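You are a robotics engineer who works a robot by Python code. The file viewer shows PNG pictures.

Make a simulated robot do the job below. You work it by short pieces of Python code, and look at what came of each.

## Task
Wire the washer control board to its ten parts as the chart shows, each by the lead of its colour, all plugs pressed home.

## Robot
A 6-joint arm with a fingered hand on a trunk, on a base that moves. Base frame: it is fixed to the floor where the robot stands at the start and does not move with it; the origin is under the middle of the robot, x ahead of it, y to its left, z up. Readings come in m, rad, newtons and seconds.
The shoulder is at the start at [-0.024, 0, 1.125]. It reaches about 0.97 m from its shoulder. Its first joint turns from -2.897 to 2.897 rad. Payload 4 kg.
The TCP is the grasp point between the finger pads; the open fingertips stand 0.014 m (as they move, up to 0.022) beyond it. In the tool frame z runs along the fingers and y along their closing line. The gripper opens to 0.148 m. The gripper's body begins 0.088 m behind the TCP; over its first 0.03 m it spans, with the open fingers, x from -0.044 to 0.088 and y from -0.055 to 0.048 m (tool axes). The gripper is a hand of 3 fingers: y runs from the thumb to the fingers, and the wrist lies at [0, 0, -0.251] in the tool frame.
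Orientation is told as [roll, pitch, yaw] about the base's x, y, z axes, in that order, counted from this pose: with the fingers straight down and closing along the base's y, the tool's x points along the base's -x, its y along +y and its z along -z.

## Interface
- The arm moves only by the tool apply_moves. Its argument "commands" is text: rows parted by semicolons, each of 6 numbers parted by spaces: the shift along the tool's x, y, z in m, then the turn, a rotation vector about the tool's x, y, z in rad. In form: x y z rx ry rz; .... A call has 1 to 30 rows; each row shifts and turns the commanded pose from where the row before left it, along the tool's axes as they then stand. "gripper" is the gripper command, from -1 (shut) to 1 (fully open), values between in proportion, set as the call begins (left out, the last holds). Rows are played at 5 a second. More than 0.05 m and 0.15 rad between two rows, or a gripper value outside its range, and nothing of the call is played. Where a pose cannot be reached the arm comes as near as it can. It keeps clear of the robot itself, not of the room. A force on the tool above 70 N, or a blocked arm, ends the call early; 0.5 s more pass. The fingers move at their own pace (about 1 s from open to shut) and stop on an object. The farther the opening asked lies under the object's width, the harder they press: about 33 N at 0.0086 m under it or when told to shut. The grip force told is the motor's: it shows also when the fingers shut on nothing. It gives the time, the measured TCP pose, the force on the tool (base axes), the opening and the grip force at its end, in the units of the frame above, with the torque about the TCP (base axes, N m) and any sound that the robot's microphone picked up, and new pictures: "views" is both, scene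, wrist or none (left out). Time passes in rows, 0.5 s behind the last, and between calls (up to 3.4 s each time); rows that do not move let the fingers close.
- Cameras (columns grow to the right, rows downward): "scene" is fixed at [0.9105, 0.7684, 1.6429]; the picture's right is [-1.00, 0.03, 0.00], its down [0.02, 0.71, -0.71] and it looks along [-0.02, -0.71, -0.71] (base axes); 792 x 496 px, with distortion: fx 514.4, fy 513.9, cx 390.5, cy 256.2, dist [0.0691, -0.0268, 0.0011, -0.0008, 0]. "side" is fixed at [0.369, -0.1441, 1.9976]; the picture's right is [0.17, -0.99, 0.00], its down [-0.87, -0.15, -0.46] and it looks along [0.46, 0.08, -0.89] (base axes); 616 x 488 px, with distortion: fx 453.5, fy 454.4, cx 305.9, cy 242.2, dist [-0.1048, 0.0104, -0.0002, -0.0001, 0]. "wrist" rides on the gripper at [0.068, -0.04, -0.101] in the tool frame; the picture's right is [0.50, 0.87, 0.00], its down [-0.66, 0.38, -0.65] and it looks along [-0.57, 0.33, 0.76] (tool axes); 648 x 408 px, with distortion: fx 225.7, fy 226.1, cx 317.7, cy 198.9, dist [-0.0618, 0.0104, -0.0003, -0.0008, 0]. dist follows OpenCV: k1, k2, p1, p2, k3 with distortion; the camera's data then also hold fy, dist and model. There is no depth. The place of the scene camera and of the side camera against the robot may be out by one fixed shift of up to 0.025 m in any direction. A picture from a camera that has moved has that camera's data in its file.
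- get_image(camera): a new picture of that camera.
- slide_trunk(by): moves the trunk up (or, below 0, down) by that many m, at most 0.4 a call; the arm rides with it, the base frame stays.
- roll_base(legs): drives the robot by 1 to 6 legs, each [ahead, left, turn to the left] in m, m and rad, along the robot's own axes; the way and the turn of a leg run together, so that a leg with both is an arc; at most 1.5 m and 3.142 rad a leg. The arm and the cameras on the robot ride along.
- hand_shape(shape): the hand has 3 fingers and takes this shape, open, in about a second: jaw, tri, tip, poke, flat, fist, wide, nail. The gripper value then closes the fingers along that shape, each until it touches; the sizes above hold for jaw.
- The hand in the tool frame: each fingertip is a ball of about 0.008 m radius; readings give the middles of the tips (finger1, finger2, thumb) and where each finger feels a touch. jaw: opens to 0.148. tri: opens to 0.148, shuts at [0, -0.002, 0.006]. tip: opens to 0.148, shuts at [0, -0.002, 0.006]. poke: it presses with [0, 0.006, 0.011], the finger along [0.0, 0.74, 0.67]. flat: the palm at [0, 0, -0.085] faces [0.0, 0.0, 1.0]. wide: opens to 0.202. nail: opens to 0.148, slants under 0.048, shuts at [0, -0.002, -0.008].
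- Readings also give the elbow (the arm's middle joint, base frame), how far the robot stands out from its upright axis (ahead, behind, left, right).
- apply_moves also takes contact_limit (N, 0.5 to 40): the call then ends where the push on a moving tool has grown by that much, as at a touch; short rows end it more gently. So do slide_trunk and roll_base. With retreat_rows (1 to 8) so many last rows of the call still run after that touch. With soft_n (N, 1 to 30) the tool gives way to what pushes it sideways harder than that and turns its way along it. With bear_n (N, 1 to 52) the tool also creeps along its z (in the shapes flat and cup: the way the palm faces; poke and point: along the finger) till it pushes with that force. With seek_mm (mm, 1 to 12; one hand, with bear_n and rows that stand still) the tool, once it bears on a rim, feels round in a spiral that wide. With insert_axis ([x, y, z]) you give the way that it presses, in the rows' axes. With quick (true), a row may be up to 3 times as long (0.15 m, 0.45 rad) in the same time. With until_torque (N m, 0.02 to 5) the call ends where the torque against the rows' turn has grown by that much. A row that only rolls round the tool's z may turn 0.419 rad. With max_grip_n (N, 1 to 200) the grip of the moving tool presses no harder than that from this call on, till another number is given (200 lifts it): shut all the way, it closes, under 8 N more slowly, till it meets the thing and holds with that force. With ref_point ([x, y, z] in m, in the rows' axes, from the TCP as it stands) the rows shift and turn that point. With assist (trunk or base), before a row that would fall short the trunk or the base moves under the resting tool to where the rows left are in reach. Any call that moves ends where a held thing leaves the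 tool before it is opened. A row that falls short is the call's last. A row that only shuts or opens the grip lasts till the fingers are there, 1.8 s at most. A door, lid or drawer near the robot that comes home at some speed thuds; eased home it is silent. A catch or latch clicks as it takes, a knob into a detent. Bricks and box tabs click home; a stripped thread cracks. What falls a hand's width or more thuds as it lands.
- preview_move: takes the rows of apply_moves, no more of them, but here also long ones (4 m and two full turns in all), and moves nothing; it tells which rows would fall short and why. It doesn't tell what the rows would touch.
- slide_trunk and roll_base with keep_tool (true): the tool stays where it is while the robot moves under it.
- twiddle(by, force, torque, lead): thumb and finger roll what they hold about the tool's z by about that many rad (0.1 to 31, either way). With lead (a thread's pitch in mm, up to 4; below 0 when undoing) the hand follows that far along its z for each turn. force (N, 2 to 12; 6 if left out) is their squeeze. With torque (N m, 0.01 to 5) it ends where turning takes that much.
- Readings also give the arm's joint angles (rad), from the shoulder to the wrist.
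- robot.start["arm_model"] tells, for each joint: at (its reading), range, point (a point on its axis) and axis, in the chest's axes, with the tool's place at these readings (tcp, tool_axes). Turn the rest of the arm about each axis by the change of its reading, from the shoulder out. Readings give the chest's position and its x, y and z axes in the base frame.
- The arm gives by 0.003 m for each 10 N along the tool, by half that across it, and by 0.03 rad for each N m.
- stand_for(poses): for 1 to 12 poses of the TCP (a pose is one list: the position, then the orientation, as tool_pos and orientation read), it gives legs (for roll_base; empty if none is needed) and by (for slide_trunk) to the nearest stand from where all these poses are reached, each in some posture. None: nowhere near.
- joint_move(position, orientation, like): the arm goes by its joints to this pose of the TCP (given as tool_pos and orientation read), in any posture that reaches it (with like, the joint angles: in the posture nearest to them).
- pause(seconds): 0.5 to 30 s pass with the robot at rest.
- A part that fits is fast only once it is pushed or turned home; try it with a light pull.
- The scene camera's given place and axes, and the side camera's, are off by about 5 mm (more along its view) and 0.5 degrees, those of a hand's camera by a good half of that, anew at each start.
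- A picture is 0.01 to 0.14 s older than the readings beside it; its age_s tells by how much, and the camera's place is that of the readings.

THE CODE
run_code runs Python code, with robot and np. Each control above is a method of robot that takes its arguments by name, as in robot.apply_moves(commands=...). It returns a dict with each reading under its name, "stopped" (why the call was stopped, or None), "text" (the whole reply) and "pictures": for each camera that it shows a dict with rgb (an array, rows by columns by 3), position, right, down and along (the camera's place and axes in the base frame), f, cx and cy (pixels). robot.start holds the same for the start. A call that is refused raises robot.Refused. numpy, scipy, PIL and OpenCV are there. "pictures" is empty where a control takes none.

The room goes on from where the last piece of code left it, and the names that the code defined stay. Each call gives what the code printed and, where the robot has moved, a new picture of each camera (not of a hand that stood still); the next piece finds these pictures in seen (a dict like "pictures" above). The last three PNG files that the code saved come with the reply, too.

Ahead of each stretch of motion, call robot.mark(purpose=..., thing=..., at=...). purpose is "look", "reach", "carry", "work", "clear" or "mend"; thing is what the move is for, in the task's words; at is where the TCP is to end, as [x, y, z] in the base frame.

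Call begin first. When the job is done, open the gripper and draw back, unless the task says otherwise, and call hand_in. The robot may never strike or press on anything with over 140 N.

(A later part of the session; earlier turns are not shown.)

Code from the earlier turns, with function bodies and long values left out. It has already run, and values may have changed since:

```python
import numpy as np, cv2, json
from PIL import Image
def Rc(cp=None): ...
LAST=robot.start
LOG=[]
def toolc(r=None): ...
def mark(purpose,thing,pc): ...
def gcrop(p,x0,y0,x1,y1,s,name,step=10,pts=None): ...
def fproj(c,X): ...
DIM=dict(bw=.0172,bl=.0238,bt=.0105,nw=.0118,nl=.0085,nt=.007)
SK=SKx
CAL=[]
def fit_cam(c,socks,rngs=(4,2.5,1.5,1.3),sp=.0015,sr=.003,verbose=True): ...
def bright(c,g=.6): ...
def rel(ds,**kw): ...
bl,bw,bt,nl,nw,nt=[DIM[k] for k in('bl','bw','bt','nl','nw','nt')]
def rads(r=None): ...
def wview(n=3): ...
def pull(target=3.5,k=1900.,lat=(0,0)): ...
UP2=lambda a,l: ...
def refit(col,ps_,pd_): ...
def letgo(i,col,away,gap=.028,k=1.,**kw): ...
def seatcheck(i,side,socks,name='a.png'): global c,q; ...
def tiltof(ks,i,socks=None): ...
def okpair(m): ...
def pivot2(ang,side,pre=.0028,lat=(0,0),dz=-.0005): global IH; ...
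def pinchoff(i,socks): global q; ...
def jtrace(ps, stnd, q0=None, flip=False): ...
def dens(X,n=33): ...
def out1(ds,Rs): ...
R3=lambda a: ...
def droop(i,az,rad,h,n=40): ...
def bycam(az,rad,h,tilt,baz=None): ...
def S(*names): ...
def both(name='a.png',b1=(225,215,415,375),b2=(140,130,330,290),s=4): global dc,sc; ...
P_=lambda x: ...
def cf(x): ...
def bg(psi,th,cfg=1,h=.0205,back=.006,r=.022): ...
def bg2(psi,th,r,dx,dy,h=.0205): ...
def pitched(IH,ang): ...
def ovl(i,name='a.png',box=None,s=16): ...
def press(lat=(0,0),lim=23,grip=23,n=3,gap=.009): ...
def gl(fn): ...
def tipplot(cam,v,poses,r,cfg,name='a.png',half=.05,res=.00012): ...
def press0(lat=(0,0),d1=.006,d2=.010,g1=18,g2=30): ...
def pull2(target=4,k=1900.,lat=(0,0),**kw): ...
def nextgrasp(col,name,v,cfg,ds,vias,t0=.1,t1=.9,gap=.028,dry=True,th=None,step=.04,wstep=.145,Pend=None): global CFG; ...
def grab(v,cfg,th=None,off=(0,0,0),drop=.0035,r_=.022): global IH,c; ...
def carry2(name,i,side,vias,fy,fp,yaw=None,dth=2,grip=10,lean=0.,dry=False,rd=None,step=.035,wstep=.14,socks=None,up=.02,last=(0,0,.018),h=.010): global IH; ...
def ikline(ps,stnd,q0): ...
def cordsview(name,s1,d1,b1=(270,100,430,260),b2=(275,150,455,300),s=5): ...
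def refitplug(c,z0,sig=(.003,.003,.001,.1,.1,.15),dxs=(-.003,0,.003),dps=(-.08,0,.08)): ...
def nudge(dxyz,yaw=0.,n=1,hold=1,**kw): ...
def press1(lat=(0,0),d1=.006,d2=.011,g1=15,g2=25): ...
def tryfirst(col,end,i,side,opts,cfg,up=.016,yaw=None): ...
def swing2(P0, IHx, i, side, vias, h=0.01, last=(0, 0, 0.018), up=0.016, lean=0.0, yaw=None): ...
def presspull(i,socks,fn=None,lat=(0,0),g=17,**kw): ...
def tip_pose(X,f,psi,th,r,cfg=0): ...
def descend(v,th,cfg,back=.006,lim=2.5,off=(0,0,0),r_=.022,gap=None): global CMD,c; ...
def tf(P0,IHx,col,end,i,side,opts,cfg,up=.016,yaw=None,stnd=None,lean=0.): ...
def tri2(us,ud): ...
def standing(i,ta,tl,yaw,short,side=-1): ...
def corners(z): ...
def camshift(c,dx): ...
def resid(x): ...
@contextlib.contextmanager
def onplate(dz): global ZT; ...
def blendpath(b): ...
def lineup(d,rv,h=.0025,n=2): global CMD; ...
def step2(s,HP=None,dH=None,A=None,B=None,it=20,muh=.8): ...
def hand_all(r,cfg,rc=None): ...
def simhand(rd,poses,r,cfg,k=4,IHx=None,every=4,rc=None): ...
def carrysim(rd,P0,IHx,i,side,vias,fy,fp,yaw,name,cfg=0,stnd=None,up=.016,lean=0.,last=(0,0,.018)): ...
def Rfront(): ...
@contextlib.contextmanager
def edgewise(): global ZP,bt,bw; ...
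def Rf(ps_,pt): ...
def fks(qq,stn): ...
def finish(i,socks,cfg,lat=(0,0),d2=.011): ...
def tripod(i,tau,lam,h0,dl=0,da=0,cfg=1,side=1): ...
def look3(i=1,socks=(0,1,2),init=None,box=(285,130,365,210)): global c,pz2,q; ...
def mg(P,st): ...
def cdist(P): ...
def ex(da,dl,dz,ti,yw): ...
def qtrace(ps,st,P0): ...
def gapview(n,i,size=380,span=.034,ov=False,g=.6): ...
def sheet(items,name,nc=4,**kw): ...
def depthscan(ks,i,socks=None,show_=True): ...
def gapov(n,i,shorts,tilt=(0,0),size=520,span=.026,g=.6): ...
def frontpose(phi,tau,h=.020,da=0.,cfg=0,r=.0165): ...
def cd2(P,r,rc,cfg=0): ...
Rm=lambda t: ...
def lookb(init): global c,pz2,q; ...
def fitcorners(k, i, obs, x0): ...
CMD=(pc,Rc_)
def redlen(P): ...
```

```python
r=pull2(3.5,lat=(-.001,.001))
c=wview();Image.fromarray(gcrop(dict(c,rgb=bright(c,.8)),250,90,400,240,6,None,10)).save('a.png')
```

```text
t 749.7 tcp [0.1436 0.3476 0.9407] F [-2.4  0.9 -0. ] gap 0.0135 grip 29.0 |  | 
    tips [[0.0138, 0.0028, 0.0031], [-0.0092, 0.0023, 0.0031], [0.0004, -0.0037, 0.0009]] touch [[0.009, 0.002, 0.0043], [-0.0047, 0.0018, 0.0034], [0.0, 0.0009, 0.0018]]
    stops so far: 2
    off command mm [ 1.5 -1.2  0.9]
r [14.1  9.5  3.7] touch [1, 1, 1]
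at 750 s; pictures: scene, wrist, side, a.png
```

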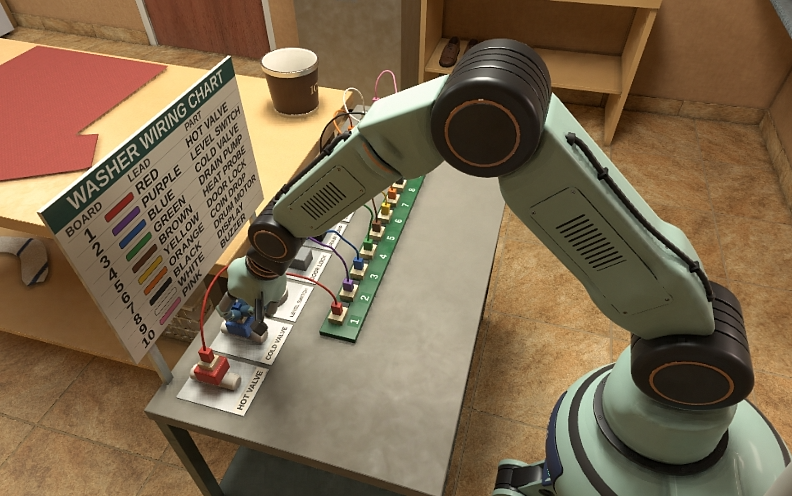

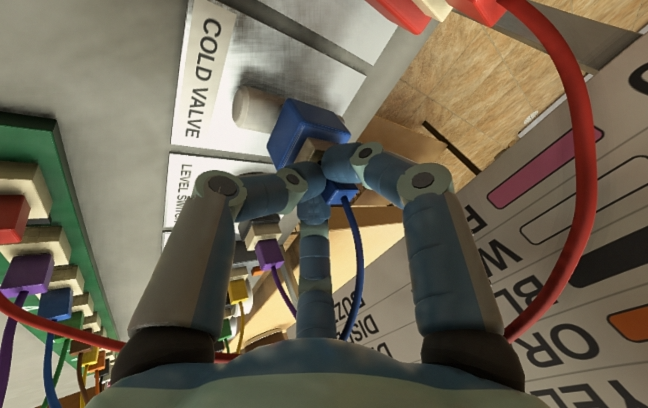

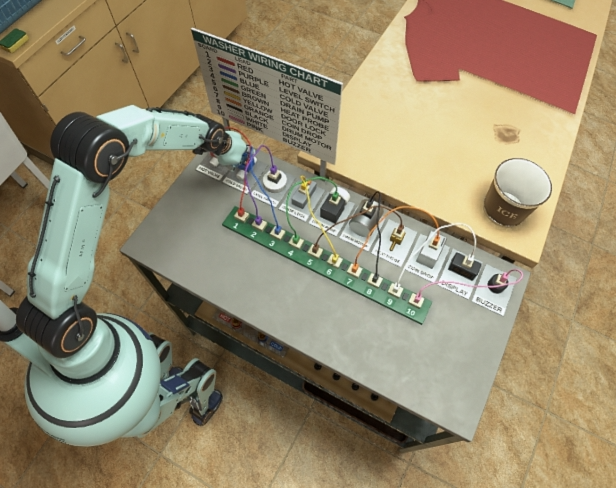

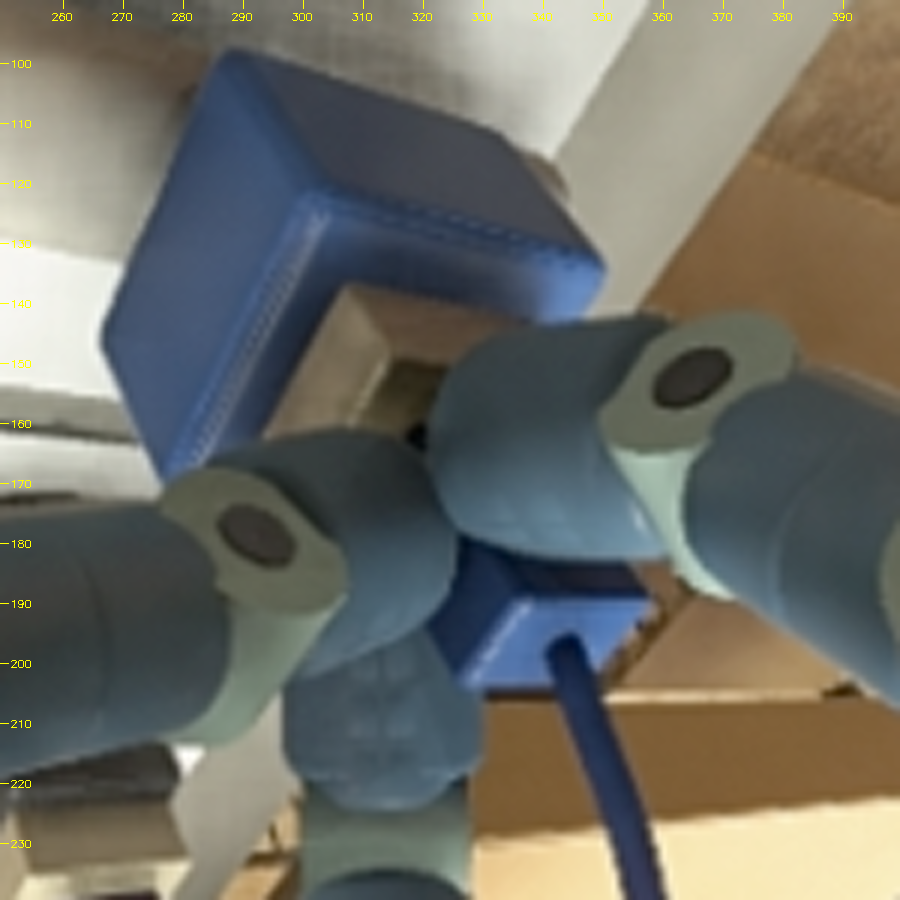

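```python
c0=c
r=pull2(3.5,k=1600.)
c=wview();Image.fromarray(np.hstack([gcrop(dict(x,rgb=bright(x,.8)),270,110,380,230,6,None,10) for x in(c0,c)])).save('a.png')
```

```text
t 750.8 tcp [0.1444 0.3467 0.9408] F [-2.   1.2 -1.3] gap 0.0133 grip 28.9 |  | 
    tips [[0.0141, 0.0021, 0.0039], [-0.009, 0.0006, 0.0033], [0.0004, -0.0037, 0.0009]] touch [[0.0086, 0.0027, 0.0044], [-0.0039, 0.0007, 0.0032], [0.0015, -0.0008, 0.0034]]
    stops so far: 2
    off command mm [ 2.2 -2.1 -1.2]
r [14.3  9.   3.7] touch [1, 1, 1]
at 751 s; pictures: scene, wrist, side, a.png
```

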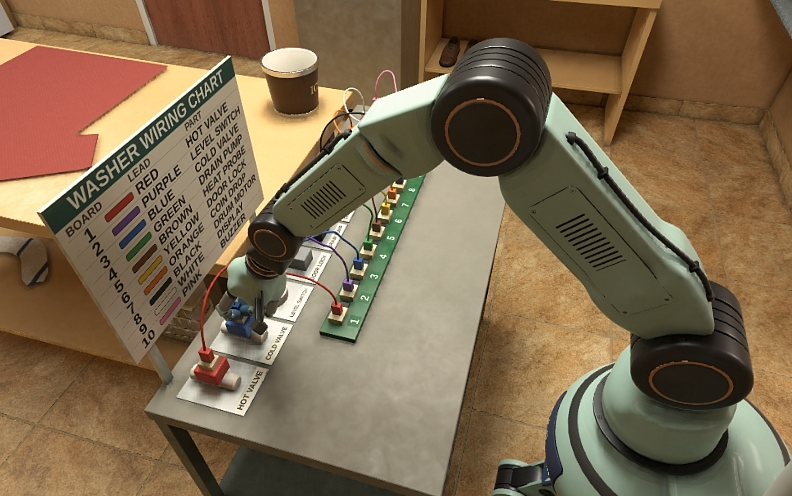

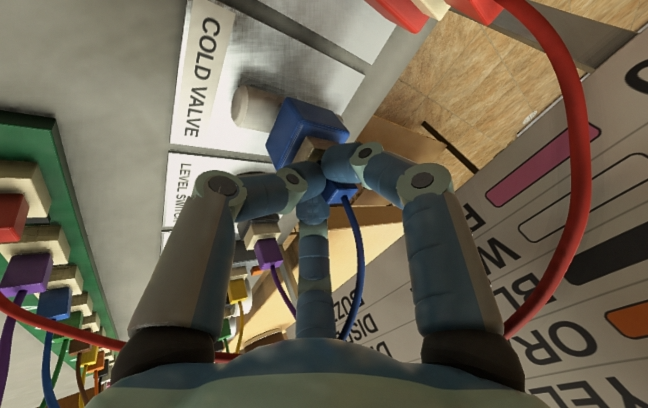

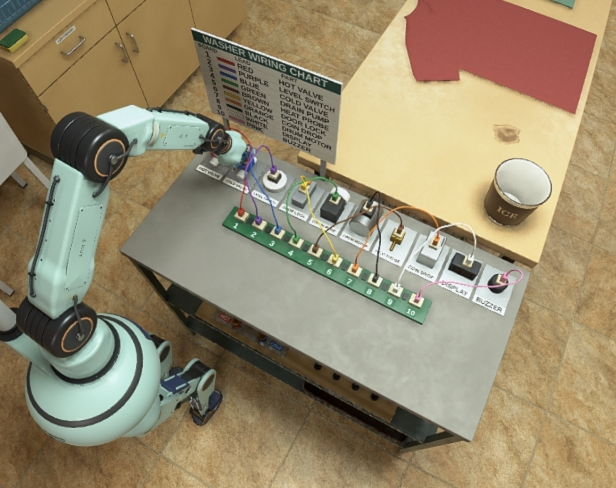

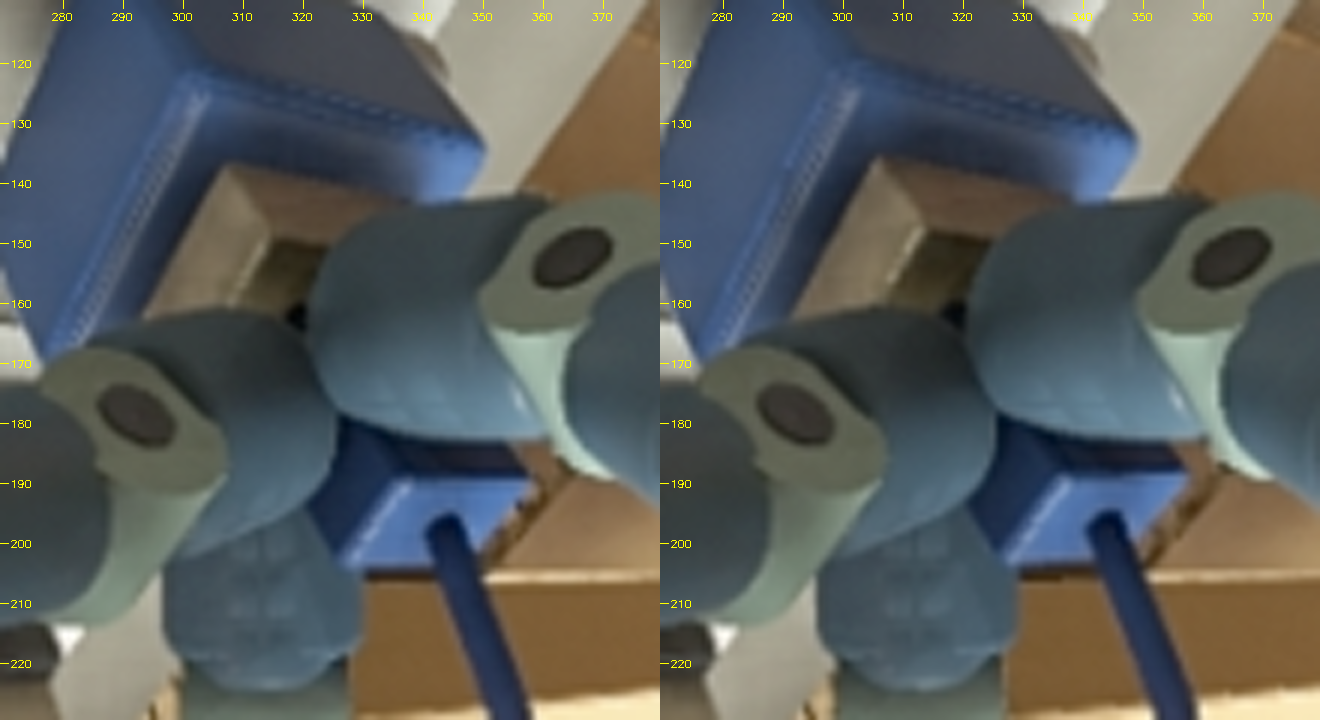

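```python
for f in ['fitcorners','lookb','standing','fit_cam','tiltof','gapov','plug_boxes','seated']:
    try:
        S(f)
    except Exception as e:
        print(f,'ERR',e)
for L in LOG[-14:]:
    p,R=toolc(L);print(L['time_s'],np.round(p*1e3,1),np.round(Rc().T@np.array(L.get('mean force',L['wrist_force'])),1),L['grip_force'],L.get('heard'))
```

```text
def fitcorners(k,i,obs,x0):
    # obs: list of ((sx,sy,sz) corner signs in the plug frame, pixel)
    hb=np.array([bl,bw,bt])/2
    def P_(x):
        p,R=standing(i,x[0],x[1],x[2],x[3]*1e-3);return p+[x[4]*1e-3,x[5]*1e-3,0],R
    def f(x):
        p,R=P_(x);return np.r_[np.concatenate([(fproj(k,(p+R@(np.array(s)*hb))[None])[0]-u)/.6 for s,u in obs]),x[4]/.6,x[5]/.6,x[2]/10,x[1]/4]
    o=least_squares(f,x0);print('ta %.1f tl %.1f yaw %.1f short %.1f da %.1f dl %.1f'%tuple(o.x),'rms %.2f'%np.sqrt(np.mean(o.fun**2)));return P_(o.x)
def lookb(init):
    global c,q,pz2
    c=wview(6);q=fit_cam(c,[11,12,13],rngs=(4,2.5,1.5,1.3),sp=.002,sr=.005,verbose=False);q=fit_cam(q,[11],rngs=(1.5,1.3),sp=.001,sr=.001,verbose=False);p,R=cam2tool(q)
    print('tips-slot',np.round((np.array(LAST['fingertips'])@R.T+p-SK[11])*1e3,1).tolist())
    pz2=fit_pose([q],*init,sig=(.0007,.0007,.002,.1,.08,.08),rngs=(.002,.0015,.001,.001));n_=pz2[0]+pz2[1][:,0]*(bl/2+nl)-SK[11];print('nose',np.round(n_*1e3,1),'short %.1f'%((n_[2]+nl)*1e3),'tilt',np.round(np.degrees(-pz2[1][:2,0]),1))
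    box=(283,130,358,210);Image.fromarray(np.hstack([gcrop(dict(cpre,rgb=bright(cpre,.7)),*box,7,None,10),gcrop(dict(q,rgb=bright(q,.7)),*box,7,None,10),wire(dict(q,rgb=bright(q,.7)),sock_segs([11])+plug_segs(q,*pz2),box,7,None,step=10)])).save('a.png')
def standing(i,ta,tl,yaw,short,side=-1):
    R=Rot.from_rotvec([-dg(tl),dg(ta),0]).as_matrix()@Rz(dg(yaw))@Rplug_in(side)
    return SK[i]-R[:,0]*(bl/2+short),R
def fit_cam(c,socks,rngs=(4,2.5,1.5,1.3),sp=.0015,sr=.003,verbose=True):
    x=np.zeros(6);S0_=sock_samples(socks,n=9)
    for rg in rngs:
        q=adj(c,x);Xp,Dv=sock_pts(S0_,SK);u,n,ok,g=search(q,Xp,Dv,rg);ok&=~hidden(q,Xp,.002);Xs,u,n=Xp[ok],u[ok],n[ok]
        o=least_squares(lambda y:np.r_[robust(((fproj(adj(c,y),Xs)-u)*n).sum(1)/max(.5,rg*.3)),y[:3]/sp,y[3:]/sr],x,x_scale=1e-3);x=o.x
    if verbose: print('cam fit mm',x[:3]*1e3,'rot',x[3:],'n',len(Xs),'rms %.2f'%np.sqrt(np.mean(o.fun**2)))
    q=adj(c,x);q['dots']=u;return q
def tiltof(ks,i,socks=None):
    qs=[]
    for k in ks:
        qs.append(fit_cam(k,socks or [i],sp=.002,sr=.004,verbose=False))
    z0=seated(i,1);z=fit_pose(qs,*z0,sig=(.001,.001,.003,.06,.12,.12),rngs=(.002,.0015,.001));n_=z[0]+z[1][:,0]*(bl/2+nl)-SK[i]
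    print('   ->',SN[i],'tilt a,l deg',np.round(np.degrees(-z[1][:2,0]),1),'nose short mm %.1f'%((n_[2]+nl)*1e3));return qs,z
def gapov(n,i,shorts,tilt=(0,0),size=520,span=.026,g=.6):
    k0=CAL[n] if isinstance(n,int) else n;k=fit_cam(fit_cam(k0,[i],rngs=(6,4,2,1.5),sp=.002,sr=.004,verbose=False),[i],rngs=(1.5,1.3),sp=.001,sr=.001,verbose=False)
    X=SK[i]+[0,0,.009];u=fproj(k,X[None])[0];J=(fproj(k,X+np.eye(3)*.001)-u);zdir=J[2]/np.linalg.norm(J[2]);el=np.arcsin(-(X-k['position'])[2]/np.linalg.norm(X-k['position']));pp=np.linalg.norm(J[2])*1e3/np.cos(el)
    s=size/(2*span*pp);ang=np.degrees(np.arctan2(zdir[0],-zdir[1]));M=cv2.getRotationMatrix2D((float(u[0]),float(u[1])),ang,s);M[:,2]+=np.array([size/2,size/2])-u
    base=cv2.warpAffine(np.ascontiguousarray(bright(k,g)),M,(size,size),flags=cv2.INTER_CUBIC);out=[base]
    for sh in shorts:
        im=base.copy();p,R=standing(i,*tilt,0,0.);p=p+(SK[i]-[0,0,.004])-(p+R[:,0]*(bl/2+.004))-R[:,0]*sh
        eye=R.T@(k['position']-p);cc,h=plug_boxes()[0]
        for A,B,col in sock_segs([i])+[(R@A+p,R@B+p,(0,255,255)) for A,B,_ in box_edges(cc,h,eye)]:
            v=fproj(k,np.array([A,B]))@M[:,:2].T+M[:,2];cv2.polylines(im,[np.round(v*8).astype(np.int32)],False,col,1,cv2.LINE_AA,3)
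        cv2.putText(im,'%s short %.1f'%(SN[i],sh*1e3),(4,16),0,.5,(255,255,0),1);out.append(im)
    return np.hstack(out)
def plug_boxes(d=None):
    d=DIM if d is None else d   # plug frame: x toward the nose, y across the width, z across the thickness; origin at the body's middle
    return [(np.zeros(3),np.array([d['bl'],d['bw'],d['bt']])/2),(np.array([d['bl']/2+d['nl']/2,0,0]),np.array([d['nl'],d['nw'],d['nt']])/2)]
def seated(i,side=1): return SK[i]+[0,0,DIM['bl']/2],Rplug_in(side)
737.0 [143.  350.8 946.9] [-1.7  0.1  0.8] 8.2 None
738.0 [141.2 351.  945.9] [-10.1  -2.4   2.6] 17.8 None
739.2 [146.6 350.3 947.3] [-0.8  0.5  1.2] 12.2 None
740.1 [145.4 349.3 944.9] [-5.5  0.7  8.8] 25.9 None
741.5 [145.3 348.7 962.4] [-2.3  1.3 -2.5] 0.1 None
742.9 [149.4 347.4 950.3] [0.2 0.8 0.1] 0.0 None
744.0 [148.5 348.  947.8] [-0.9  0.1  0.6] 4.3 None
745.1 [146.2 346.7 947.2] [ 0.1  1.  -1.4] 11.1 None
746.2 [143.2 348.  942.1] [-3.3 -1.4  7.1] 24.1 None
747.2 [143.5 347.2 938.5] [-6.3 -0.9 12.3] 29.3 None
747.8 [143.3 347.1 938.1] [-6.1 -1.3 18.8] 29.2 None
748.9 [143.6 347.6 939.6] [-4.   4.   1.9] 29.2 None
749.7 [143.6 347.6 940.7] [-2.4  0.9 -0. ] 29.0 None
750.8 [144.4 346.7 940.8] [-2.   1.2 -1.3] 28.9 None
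at 751 s; pictures: none, as the robot has not moved
```

```python
print(len(CAL),[np.round(k['tool'][0]*1e3,1).tolist() for k in CAL[-7:]])
ks=CAL[-3:]
def trk(a,b,box):
    x0,y0,x1,y1=box;A=cv2.cvtColor(np.ascontiguousarray(a['rgb']).astype(np.uint8),cv2.COLOR_RGB2GRAY).astype(np.float32);B=cv2.cvtColor(np.ascontiguousarray(b['rgb']).astype(np.uint8),cv2.COLOR_RGB2GRAY).astype(np.float32)
    T=A[y0:y1,x0:x1];W=np.array([[1,0,x0],[0,1,y0]],np.float32)
    cc,W=cv2.findTransformECC(T,B,W,cv2.MOTION_TRANSLATION,(3,100,1e-6),None,1);return np.round([W[0,2]-x0,W[1,2]-y0,cc],2)
for k in ks[1:]:
    print('socket',trk(ks[0],k,(285,112,318,156)),'plug top',trk(ks[0],k,(331,185,352,202)))
kk=fit_cam(ks[-1],[11,12,13],sp=.002,sr=.005,verbose=False)
for X in (SK[11],SK[11]+[0,0,bl]):
    u=fproj(kk,X[None])[0];print(np.round(u,1),np.round(fproj(kk,X+np.eye(3)*.001)-u,2).tolist())
print(DIM)
Image.fromarray(np.hstack([gcrop(dict(x,rgb=bright(x,.7)),285,125,365,215,6,None,10) for x in ks])).save('a.png')
```

```text
301 [[148.5, 348.0, 947.8], [146.2, 346.7, 947.2], [143.2, 348.0, 942.1], [143.5, 347.2, 938.5], [143.3, 347.1, 938.1], [143.6, 347.6, 940.7], [144.4, 346.7, 940.8]]
socket [-1.09 -2.24  0.97] plug top [-0.69 -1.52  0.99]
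socket [-2.29 -3.36  0.95] plug top [-0.5  -1.96  0.98]
[321.6 166.1] [[1.24, 0.16], [0.78, -1.2], [0.66, 1.1]]
[338.4 193.9] [[1.27, 0.04], [0.94, -1.19], [0.79, 1.32]]
{'bw': np.float64(0.01727831717334566), 'bl': np.float64(0.023187575554289252), 'bt': np.float64(0.011922179068912986), 'nw': np.float64(0.011867297469109025), 'nl': np.float64(0.009364247126753432), 'nt': np.float64(0.006477754556230931)}
at 751 s; pictures: a.png
```

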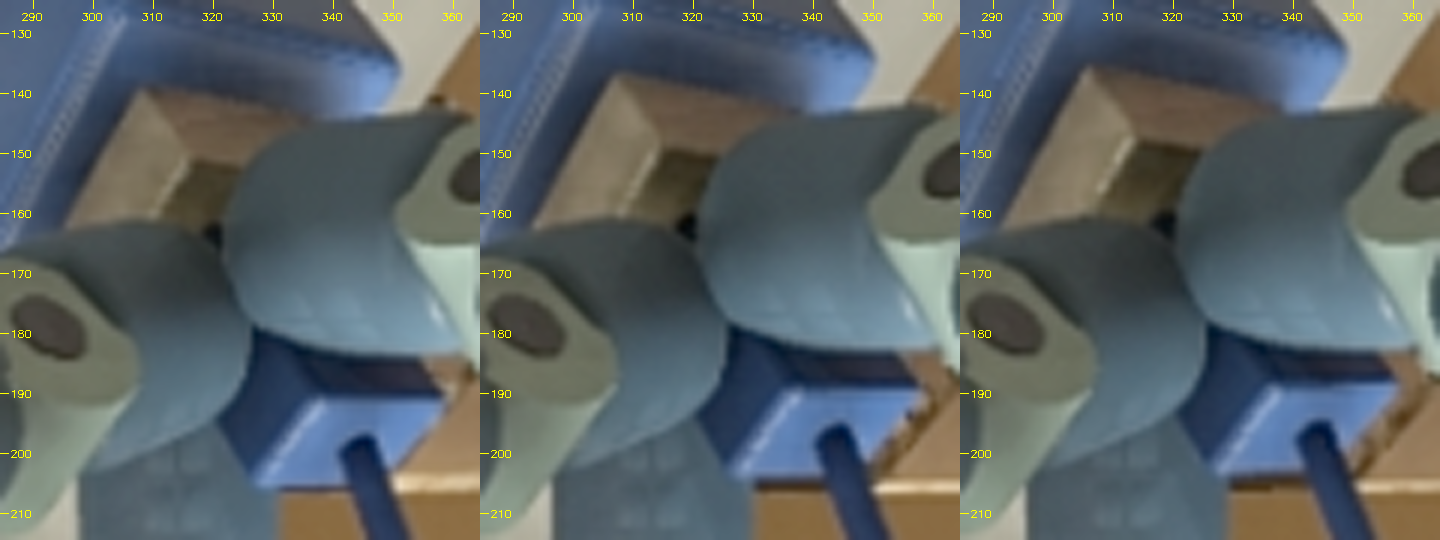

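```python
idx=[i for i,L in enumerate(LOG) if L.get('heard')]
print(len(idx))
for i in idx:
    print('---',LOG[i]['heard'])
    z0=toolc(LOG[i])[0]
    for L in LOG[max(0,i-1):i+4]:
        p,R=toolc(L);print('  ',L['time_s'],np.round(p[:2],3),'dz %.1f'%((p-z0)[2]*1e3),np.round(Rc().T@np.array(L.get('mean force',L['wrist_force'])),1),L['grip_force'])
```

```text
24
--- snap
   26.3 [-0.001  0.042] dz 9.0 [-0.1  0.4  0.3] 15.5
   28.8 [-0.001  0.044] dz 0.0 [-0.6  0.9 12.7] 24.0
   30.5 [-0.002  0.045] dz 1.8 [-0.3 -0.9  1. ] 24.2
   31.5 [-0.001  0.044] dz 2.4 [-0.6 -1.2 -4.5] 24.1
   33.0 [0.001 0.064] dz 63.7 [-0.1  0.1 -0.3] 0.0
--- snap
   73.2 [ 0.14  -0.151] dz 7.5 [-2.2 -1.3  2.3] 22.0
   75.8 [ 0.138 -0.149] dz 0.0 [-5.6  0.2 20.4] 23.8
   78.1 [ 0.14  -0.151] dz 2.3 [-2.2 -0.6 -1.6] 24.7
   80.0 [ 0.09  -0.163] dz 45.2 [-0.6 -1.8  0.8] 0.1
   84.0 [-0.106 -0.041] dz -8.9 [ 0.1  0.  -0.1] 0.0
--- snap
   95.3 [-0.001  0.104] dz 11.3 [0.8 0.8 1.6] 13.1
   97.8 [-0.002  0.107] dz 0.0 [-3.5  5.9 15.1] 19.7
   99.8 [-0.001  0.105] dz 4.7 [-1.1  3.2 -0.4] 0.0
   100.7 [0.    0.101] dz 6.2 [-0.2 -0.6 -0.5] 0.0
   103.0 [0.  0.1] dz 6.2 [-0.3 -0.5  0.3] 22.1
--- snap
   155.7 [0.154 0.038] dz 7.5 [0.4 0.3 1.5] 7.0
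   158.3 [0.154 0.039] dz 0.0 [-2.8  0.3 20.2] 23.6
   160.3 [0.154 0.041] dz 1.1 [-1.8 -1.8 -4. ] 24.0
   161.4 [0.154 0.043] dz 9.5 [-0.5  0.5 -0.1] 0.1
   162.3 [0.153 0.042] dz 7.8 [-0.  -0.2  0.5] 0.1
--- snap
   209.6 [-0.     0.157] dz 10.1 [ 0.3 -1.5  0. ] 26.2
   210.8 [-0.     0.159] dz 0.0 [-2.   4.3 15.7] 25.8
   212.8 [-0.001  0.158] dz 1.2 [-1.3  1.1 -5.5] 25.9
   214.1 [0.001 0.179] dz 44.1 [-0.5  0.5 -0.1] 0.0
   219.8 [-0.108 -0.171] dz 0.9 [ 0.2  0.1 -0. ] 0.1
--- snap
   239.8 [0.152 0.363] dz 9.8 [-2.2 -1.8  1.1] 19.4
   241.1 [0.152 0.365] dz 0.0 [ 1.7 -1.6 17.8] 20.0
   242.8 [0.153 0.362] dz 2.6 [-0.1 -0.2 -0.5] 9.6
   243.9 [0.153 0.362] dz 3.0 [-0.8 -0.8 -3.4] 19.9
   247.0 [0.001 0.381] dz 78.6 [ 0.2  0.5 -0.3] 0.0
--- snap
   280.5 [ 0.005 -0.031] dz 3.5 [ 3.3 -4.6 17.1] 26.3
   281.4 [ 0.003 -0.032] dz 0.0 [-0.5 -7.2 23.7] 25.8
   282.9 [ 0.002 -0.031] dz 2.3 [-1.4 -6.1  0.7] 25.7
   283.8 [ 0.003 -0.03 ] dz 1.9 [-1.1 -5.1  0.5] 25.8
   284.8 [ 0.002 -0.031] dz 3.4 [ 0.3 -4.1 -2.4] 26.0
--- snap
   304.9 [0.152 0.159] dz 6.5 [ 1.1 -2.2  4. ] 19.9
   306.1 [0.152 0.162] dz 0.0 [ 2.9  2.6 17.3] 22.9
   307.5 [0.152 0.162] dz -0.6 [-2.2 -1.2 -3.7] 22.6
   309.0 [0.148 0.171] dz 62.7 [-0.1 -0.9  0.5] 0.1
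   314.7 [0.01  0.226] dz 24.7 [-0.3  0.4 -0. ] 0.0
--- pop
   307.5 [0.152 0.162] dz -63.3 [-2.2 -1.2 -3.7] 22.6
   309.0 [0.148 0.171] dz 0.0 [-0.1 -0.9  0.5] 0.1
   314.7 [0.01  0.226] dz -38.0 [-0.3  0.4 -0. ] 0.0
   318.3 [0.006 0.211] dz -62.3 [ 0.1 -0.3 -0.1] 0.0
   321.2 [-0.023  0.158] dz -68.2 [-0.2  0.5 -0.3] 0.0
--- snap
   352.4 [-0.001  0.158] dz 7.8 [-0.6 -1.1  3.3] 15.5
   353.7 [-0.002  0.162] dz 0.0 [-3.1  4.7 19.7] 20.3
   355.4 [-0.     0.158] dz 1.4 [-0.2  3.2 -4.5] 17.0
   360.1 [-0.178  0.211] dz 38.5 [0.3 0.9 0.2] 0.0
   363.6 [-0.177 -0.15 ] dz 39.6 [-0.3 -0.5 -0.2] 0.1
--- snap
   377.2 [ 0.  -0.1] dz 7.1 [-0.5 -0.5  7.7] 17.9
   378.1 [-0.002 -0.101] dz 0.0 [ 1.2 -4.1 13.9] 29.5
   379.5 [ 0.001 -0.099] dz 3.2 [-0.9 -3.3 -3.2] 18.0
   385.4 [-0.152  0.193] dz 4.9 [-0.2  0.3 -0.6] 0.0
   388.0 [-0.161  0.211] dz -20.8 [ 0.1 -0.1  1.5] 0.1
--- snap
   398.4 [ 0.154 -0.258] dz 7.7 [-1.7 -1.8  7.8] 18.8
   399.5 [ 0.154 -0.261] dz 0.0 [-1.  -3.5 14. ] 30.3
   401.2 [ 0.155 -0.258] dz 3.2 [-0.5 -1.4 -6.6] 18.2
   406.4 [-0.189 -0.643] dz -3.1 [-0.1 -0.3 -0.1] 0.1
   409.0 [-0.195 -0.4  ] dz -2.2 [ 0.4 -0.4  0.2] 0.0
--- snap
   421.6 [ 0.002 -0.16 ] dz 5.4 [ 0.9 -0.5  7.5] 18.1
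   422.7 [ 0.002 -0.161] dz 0.0 [-0.7 -2.9 16. ] 27.9
   424.3 [ 0.001 -0.16 ] dz 2.6 [ 0.4 -1.7 -4.1] 15.9
   428.2 [-0.19   0.107] dz 5.4 [-0.6  0.2  0.1] 0.0
   431.1 [-0.198  0.122] dz -20.1 [ 1.6 -0.7  0.5] 0.2
--- snap
   454.5 [ 0.153 -0.04 ] dz 7.5 [-0.2  3.7  7.9] 15.4
   455.3 [ 0.152 -0.039] dz 0.0 [ 0.2  4.4 12.1] 25.1
   456.5 [ 0.153 -0.039] dz 0.9 [-0.4  4.   1.1] 14.2
   457.3 [ 0.153 -0.039] dz 1.3 [-0.5  2.1 -4.5] 13.7
   461.6 [-0.151 -0.07 ] dz -41.8 [ 0.6  0.  -0.3] 0.0
--- snap
   477.8 [ 0.001 -0.218] dz 7.0 [-0.8 -1.7  8.3] 18.3
   478.9 [ 0.   -0.22] dz 0.0 [-1.7 -5.8 12.4] 30.1
   480.4 [ 0.001 -0.219] dz 0.8 [ 0.2 -2.4 -2.5] 17.0
   485.7 [-0.131  0.107] dz 4.2 [ 0.3  0.9 -0.3] 0.1
   488.2 [-0.1    0.107] dz -16.7 [-0.1 -0.1  0.5] 0.1
--- snap
   503.8 [ 0.153 -0.361] dz 6.9 [ 1.7 -1.9  9.2] 17.5
   504.9 [ 0.153 -0.362] dz 0.0 [ 0.2 -5.  15.2] 30.0
   506.4 [ 0.152 -0.361] dz 3.4 [ 1.8 -3.3 -0.6] 16.4
   507.5 [ 0.153 -0.36 ] dz 3.9 [ 0.4 -3.5 -3. ] 17.3
   513.1 [-0.094  0.096] dz -23.9 [ 0.1 -0.   0. ] 0.0
--- snap
   526.0 [-0.    -0.278] dz 6.9 [-0.1 -1.1  8.8] 17.8
   527.1 [ 0.001 -0.281] dz 0.0 [-1.2 -2.4 16.4] 30.5
   528.6 [ 0.001 -0.278] dz 1.9 [-2.4 -0.7 -6. ] 17.1
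   534.5 [-0.125  0.035] dz 7.7 [ 0.1  0.5 -0.3] 0.1
   537.5 [-0.129  0.052] dz -19.4 [-0.9 -0.6  1.2] 0.1
--- pop
   575.2 [ 0.099 -0.422] dz -71.8 [ 0.2 -0.3  1.5] 4.3
   582.0 [ 0.153 -0.459] dz 0.0 [ 0.   0.2 -0.9] 10.0
   582.6 [ 0.155 -0.459] dz -14.0 [-0.1 -0.3  0.6] 9.8
   583.4 [ 0.152 -0.462] dz -14.2 [-0.6 -0.1 -0.4] 10.0
   585.3 [ 0.154 -0.459] dz -19.2 [0.1 0.3 1. ] 9.9
--- snap
   586.0 [ 0.153 -0.46 ] dz 7.3 [-0.   0.4  5.9] 18.1
   586.9 [ 0.154 -0.461] dz 0.0 [ 0.8 -1.8 12.1] 25.1
   588.4 [ 0.153 -0.46 ] dz 2.8 [-0.8 -0.6 -2.6] 12.8
   594.4 [ 0.068 -0.497] dz 55.5 [0.  0.2 0.3] 0.2
   600.2 [ 0.068 -0.426] dz -4.5 [ 0.3  0.1 -0.1] 0.2
--- snap
   617.2 [-0.009 -0.27 ] dz 5.9 [-2.2 -0.1  5.8] 18.0
   618.4 [-0.01  -0.271] dz 0.0 [-0.1  2.5 16.5] 28.2
   619.9 [-0.008 -0.269] dz 2.2 [-0.6  0.1 -8.9] 17.0
   620.9 [-0.01  -0.271] dz 0.8 [-3.2  0.6  8. ] 19.7
   621.8 [-0.011 -0.27 ] dz -3.7 [-4.   2.  16.2] 28.1
--- snap
   650.5 [0.002 0.207] dz 4.0 [-3.5 11.1 18.7] 28.6
   652.0 [0.002 0.204] dz 0.0 [-2.2  7.5 14.3] 28.5
   653.2 [0.002 0.204] dz 1.8 [-1.1  5.8  2.5] 17.1
   654.8 [0.004 0.204] dz 1.1 [-0.9  1.7  0.1] 17.1
   655.5 [0.003 0.204] dz 4.1 [ 0.1  3.3 -3.2] 16.8
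--- snap
   672.7 [0.153 0.241] dz 6.4 [-0.7 -1.5  5.9] 18.3
   673.8 [0.153 0.241] dz 0.0 [ 0.6 -1.2 13.4] 29.8
   675.2 [0.153 0.242] dz 1.6 [-0.2 -2.4 -2.3] 17.3
   681.8 [-0.192  0.472] dz -23.0 [ 0.5 -0.8  0. ] 0.1
   684.9 [-0.193  0.491] dz -52.4 [0.8 1.  1.6] 0.1
--- snap
   693.0 [-0.002  0.278] dz 7.1 [-0.2  0.8  6.1] 17.3
   693.9 [-0.     0.279] dz 0.0 [-1.2  3.  11.7] 30.1
   695.3 [-0.001  0.278] dz 2.9 [0.6 4.  0.4] 17.2
   696.2 [-0.001  0.278] dz 3.4 [-1.   3.5 -3.1] 17.0
   697.9 [-0.006  0.305] dz 59.0 [ 0.4  0.4 -0.7] 0.0
--- snap
   726.4 [0.153 0.457] dz 8.1 [0.9 2.9 6.2] 17.1
   727.3 [0.153 0.461] dz 0.0 [ 0.9  3.7 12.3] 29.9
   728.7 [0.153 0.458] dz 2.1 [0.4 3.8 1.1] 17.0
   729.8 [0.153 0.458] dz 2.1 [-0.8  3.  -2.9] 16.6
   731.2 [0.14  0.486] dz 58.0 [ 1.   0.4 -0.2] 0.1
at 751 s; pictures: none, as the robot has not moved
```

```python
r=pull2(3.5,k=1300.)
c=wview();ks=[CAL[-4],CAL[-2],CAL[-1]]
for k in ks[1:]:
    print('socket',trk(ks[0],k,(285,112,318,156)),'plug top',trk(ks[0],k,(331,185,352,202)))
Image.fromarray(np.hstack([gcrop(dict(x,rgb=bright(x,.7)),285,125,365,215,6,None,10) for x in ks])).save('a.png')
```

```text
t 751.6 tcp [0.1452 0.3474 0.9425] F [-2.6  1.9 -1.9] gap 0.0125 grip 29.5 |  | 
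    tips [[0.0141, 0.0021, 0.0039], [-0.0094, 0.001, 0.0041], [0.0004, -0.0037, 0.0009]] touch [[0.0091, 0.0035, 0.0044], [-0.0044, 0.0006, 0.0031], [0.001, -0.0009, 0.0047]]
    stops so far: 2
    off command mm [ 3.  -1.4 -1.2]
r [14.3  9.5  3.7] touch [1, 1, 1]
socket [-2.29 -3.36  0.95] plug top [-0.5  -1.96  0.98]
socket [-3.3  -5.14  0.94] plug top [-0.98 -2.39  0.97]
at 752 s; pictures: scene, wrist, side, a.png
```

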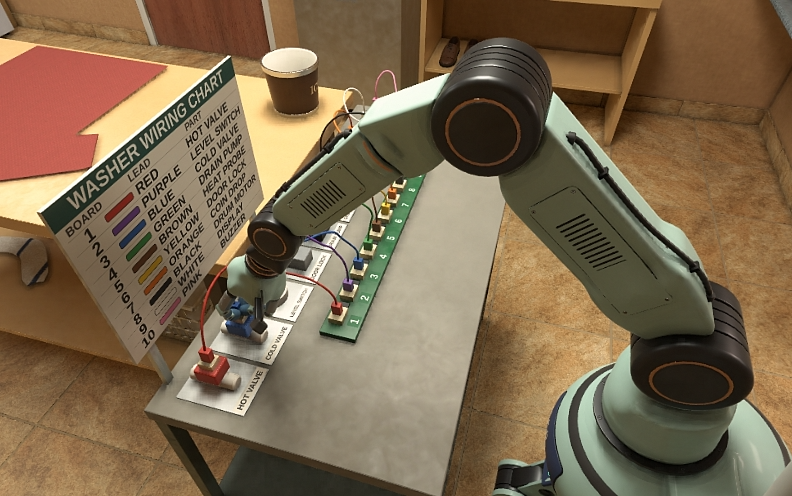

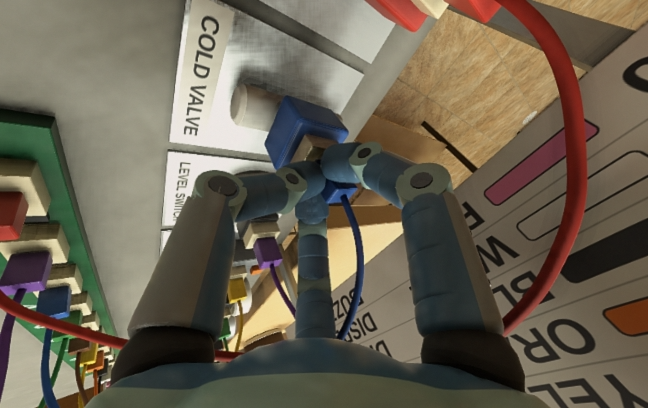

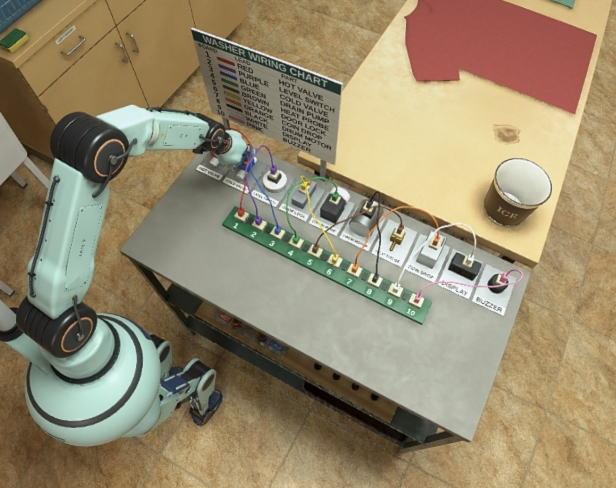

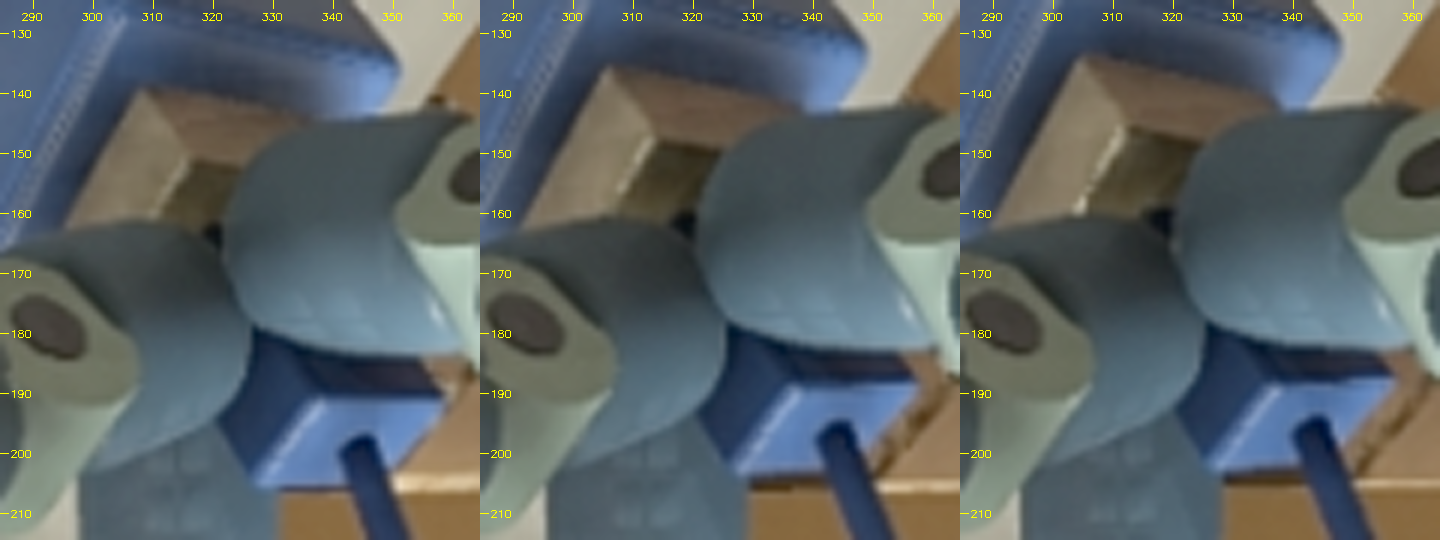

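```python
r=rel([[-.0005,0,.0025],[0,0,0],[0,0,0],[0,0,0]],contact_limit=4);print(rads())
c=wview();ks=[ks[0],ks[-1],c]
for k in ks[1:]:
    print('socket',trk(ks[0],k,(285,112,318,156)),'plug top',trk(ks[0],k,(331,185,352,202)))
Image.fromarray(np.hstack([gcrop(dict(x,rgb=bright(x,.7)),285,125,365,215,6,None,10) for x in ks])).save('a.png')
```

```text
t 752.9 tcp [0.1436 0.3469 0.9492] F [-1.   0.7 -0.6] gap 0.0117 grip 20.0 |  | pop
    tips [[0.0141, 0.0021, 0.0039], [-0.0094, 0.001, 0.0041], [0.0004, -0.0037, 0.0009]] touch [[0.009, 0.0026, 0.0034], [-0.0042, 0.001, 0.003], [-0.0002, 0.0005, 0.0046]]
    heard: pop
    stops so far: 2
    off command mm [ 1.9 -1.9  3. ]
r [14.3  9.5  3.7] touch [1, 1, 1]
socket [-3.3  -5.14  0.94] plug top [-0.98 -2.39  0.97]
Traceback (most recent call last):
  File "code553", line 4, in <module>
    print('socket',trk(ks[0],k,(285,112,318,156)),'plug top',trk(ks[0],k,(331,185,352,202)))
                   ~~~^^^^^^^^^^^^^^^^^^^^^^^^^^^
  File "code550", line 6, in trk
    cc,W=cv2.findTransformECC(T,B,W,cv2.MOTION_TRANSLATION,(3,100,1e-6),None,1);return np.round([W[0,2]-x0,W[1,2]-y0,cc],2)
         ~~~~~~~~~~~~~~~~~~~~^^^^^^^^^^^^^^^^^^^^^^^^^^^^^^^^^^^^^^^^^^^^^^^^^^
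cv2.error: OpenCV(4.12.0) /io/opencv/modules/video/src/ecc.cpp:589: error: (-7:Iterations do not converge) The algorithm stopped before its convergence. The correlation is going to be minimized. Images may be uncorrelated or non-overlapped in function 'findTransformECC'
at 753 s; pictures: scene, wrist, side
```

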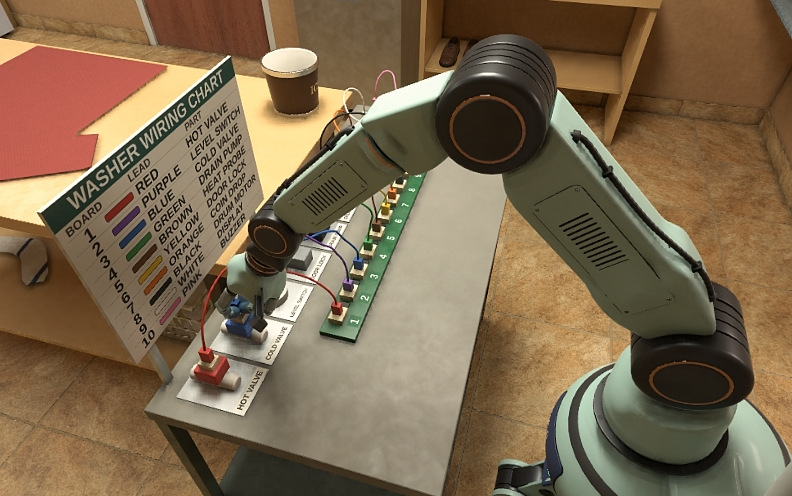

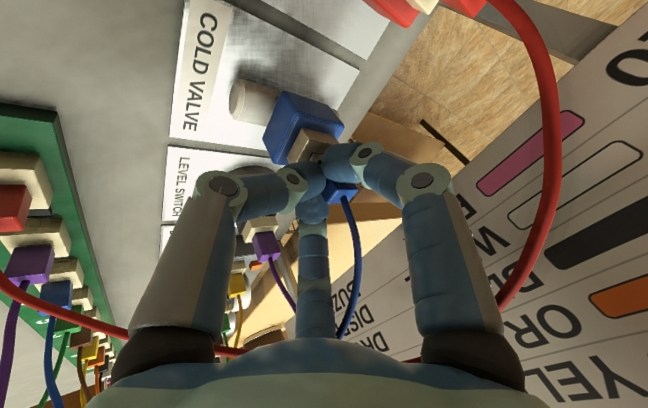

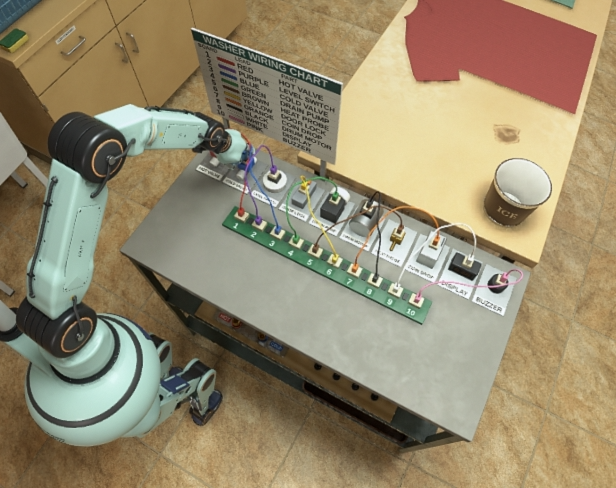

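```python
cpre=ks[1]
lookb(standing(11,0,0,0,.010))
print(LAST['text'])
```

```text
tips-slot [[-7.0, 12.8, 21.2], [-8.6, -10.7, 20.5], [-14.0, -0.7, 21.1]]
pose [0.1537 0.3503 0.0868] nose dir [-0.0248  0.0081 -0.9997] psi 2.824 width dir [ 0.9997 -0.0038 -0.0248] rms 0.33
nose [-0.2  0.4  0.2] short 9.6 tilt [ 1.4 -0.5]
time_s: 752.9
tool_pos: [1.1387, 0.1796, 0.9492]
orientation: [0.486, 0.003, -1.937]
wrist_force: [-0.9, 0.5, 1.0]
mean force: [-0.74, 0.99, -0.57]
moment: [0.02, -0.02, -0.01]
finger_gap: 0.0117
grip_force: 20.0
shape: jaw
fingertips: [[0.0141, 0.0021, 0.0039], [-0.0094, 0.001, 0.0041], [0.0004, -0.0037, 0.0009]]
touch: [[0.009, 0.0026, 0.0034], [-0.0042, 0.001, 0.003], [-0.0002, 0.0005, 0.0046]]
joint angles: [0.035, 0.543, 0.0, 1.705, 0.023, 0.276, -0.016]
elbow: [0.7787, 0.3168, 1.3953]
joints allow a turn about the tool's z of: [2.967, -2.967]
trunk travel left (down, up): [-0.275, 0.042]
robot x, y, heading: [0.556, 0.4026, -0.331]
stands out: [0.644, 0.278, 0.362, 0.26]
chest position: [0.5056, 0.4199, 1.1302]
chest axes: [[0.938, -0.3205, -0.132], [0.3233, 0.9463, 0.0], [0.1249, -0.0426, 0.9913]]
heard: pop
stops so far: 2
at 753 s; pictures: a.png
```

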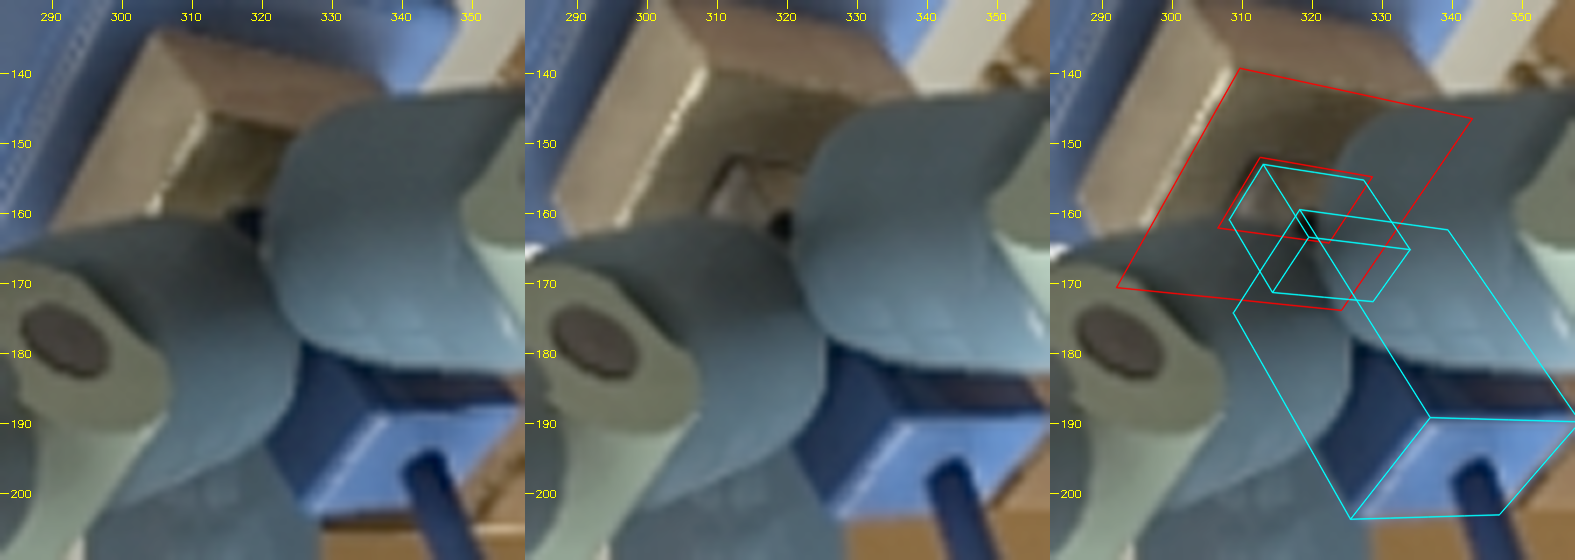

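```python
mark('work','blue plug: press it home in the cold valve',[.1433,.347,.938])
cfree=c
r=rel([[.0005,0,-.002],[.0005,0,-.002],[0,0,-.002],[0,0,-.002],[0,0,0],[0,0,0]],contact_limit=7);print(rads())
cpre=cfree
lookb(standing(11,0,0,0,.006))
```

```text
t 754.1 tcp [0.1436 0.3472 0.9473] F [-2.2  1.2  2.3] gap 0.0117 grip 29.3 | stopped in row 4: the force on the tool changed by as much as was aske | 
    tips [[0.0138, 0.0045, 0.0035], [-0.0094, 0.001, 0.0041], [0.0, -0.0027, 0.0012]] touch [[0.0092, 0.0041, 0.0033], [-0.0038, 0.001, 0.0033], [-0.0006, 0.0015, 0.0042]]
    stops so far: 2
    off command mm [0. 0. 0.]
r [14.5  9.5  2.7] touch [1, 1, 1]
tips-slot [[-5.4, 12.0, 21.8], [-9.0, -11.1, 19.6], [-13.3, -1.6, 20.4]]
pose [0.1532 0.3498 0.0832] nose dir [ 0.174  -0.0731 -0.982 ] psi -0.398 width dir [0.9843 0.0446 0.171 ] rms 0.85
nose [ 3.5 -1.8 -3. ] short 6.3 tilt [-10.    4.2]
at 754 s; pictures: scene, wrist, side, a.png
```

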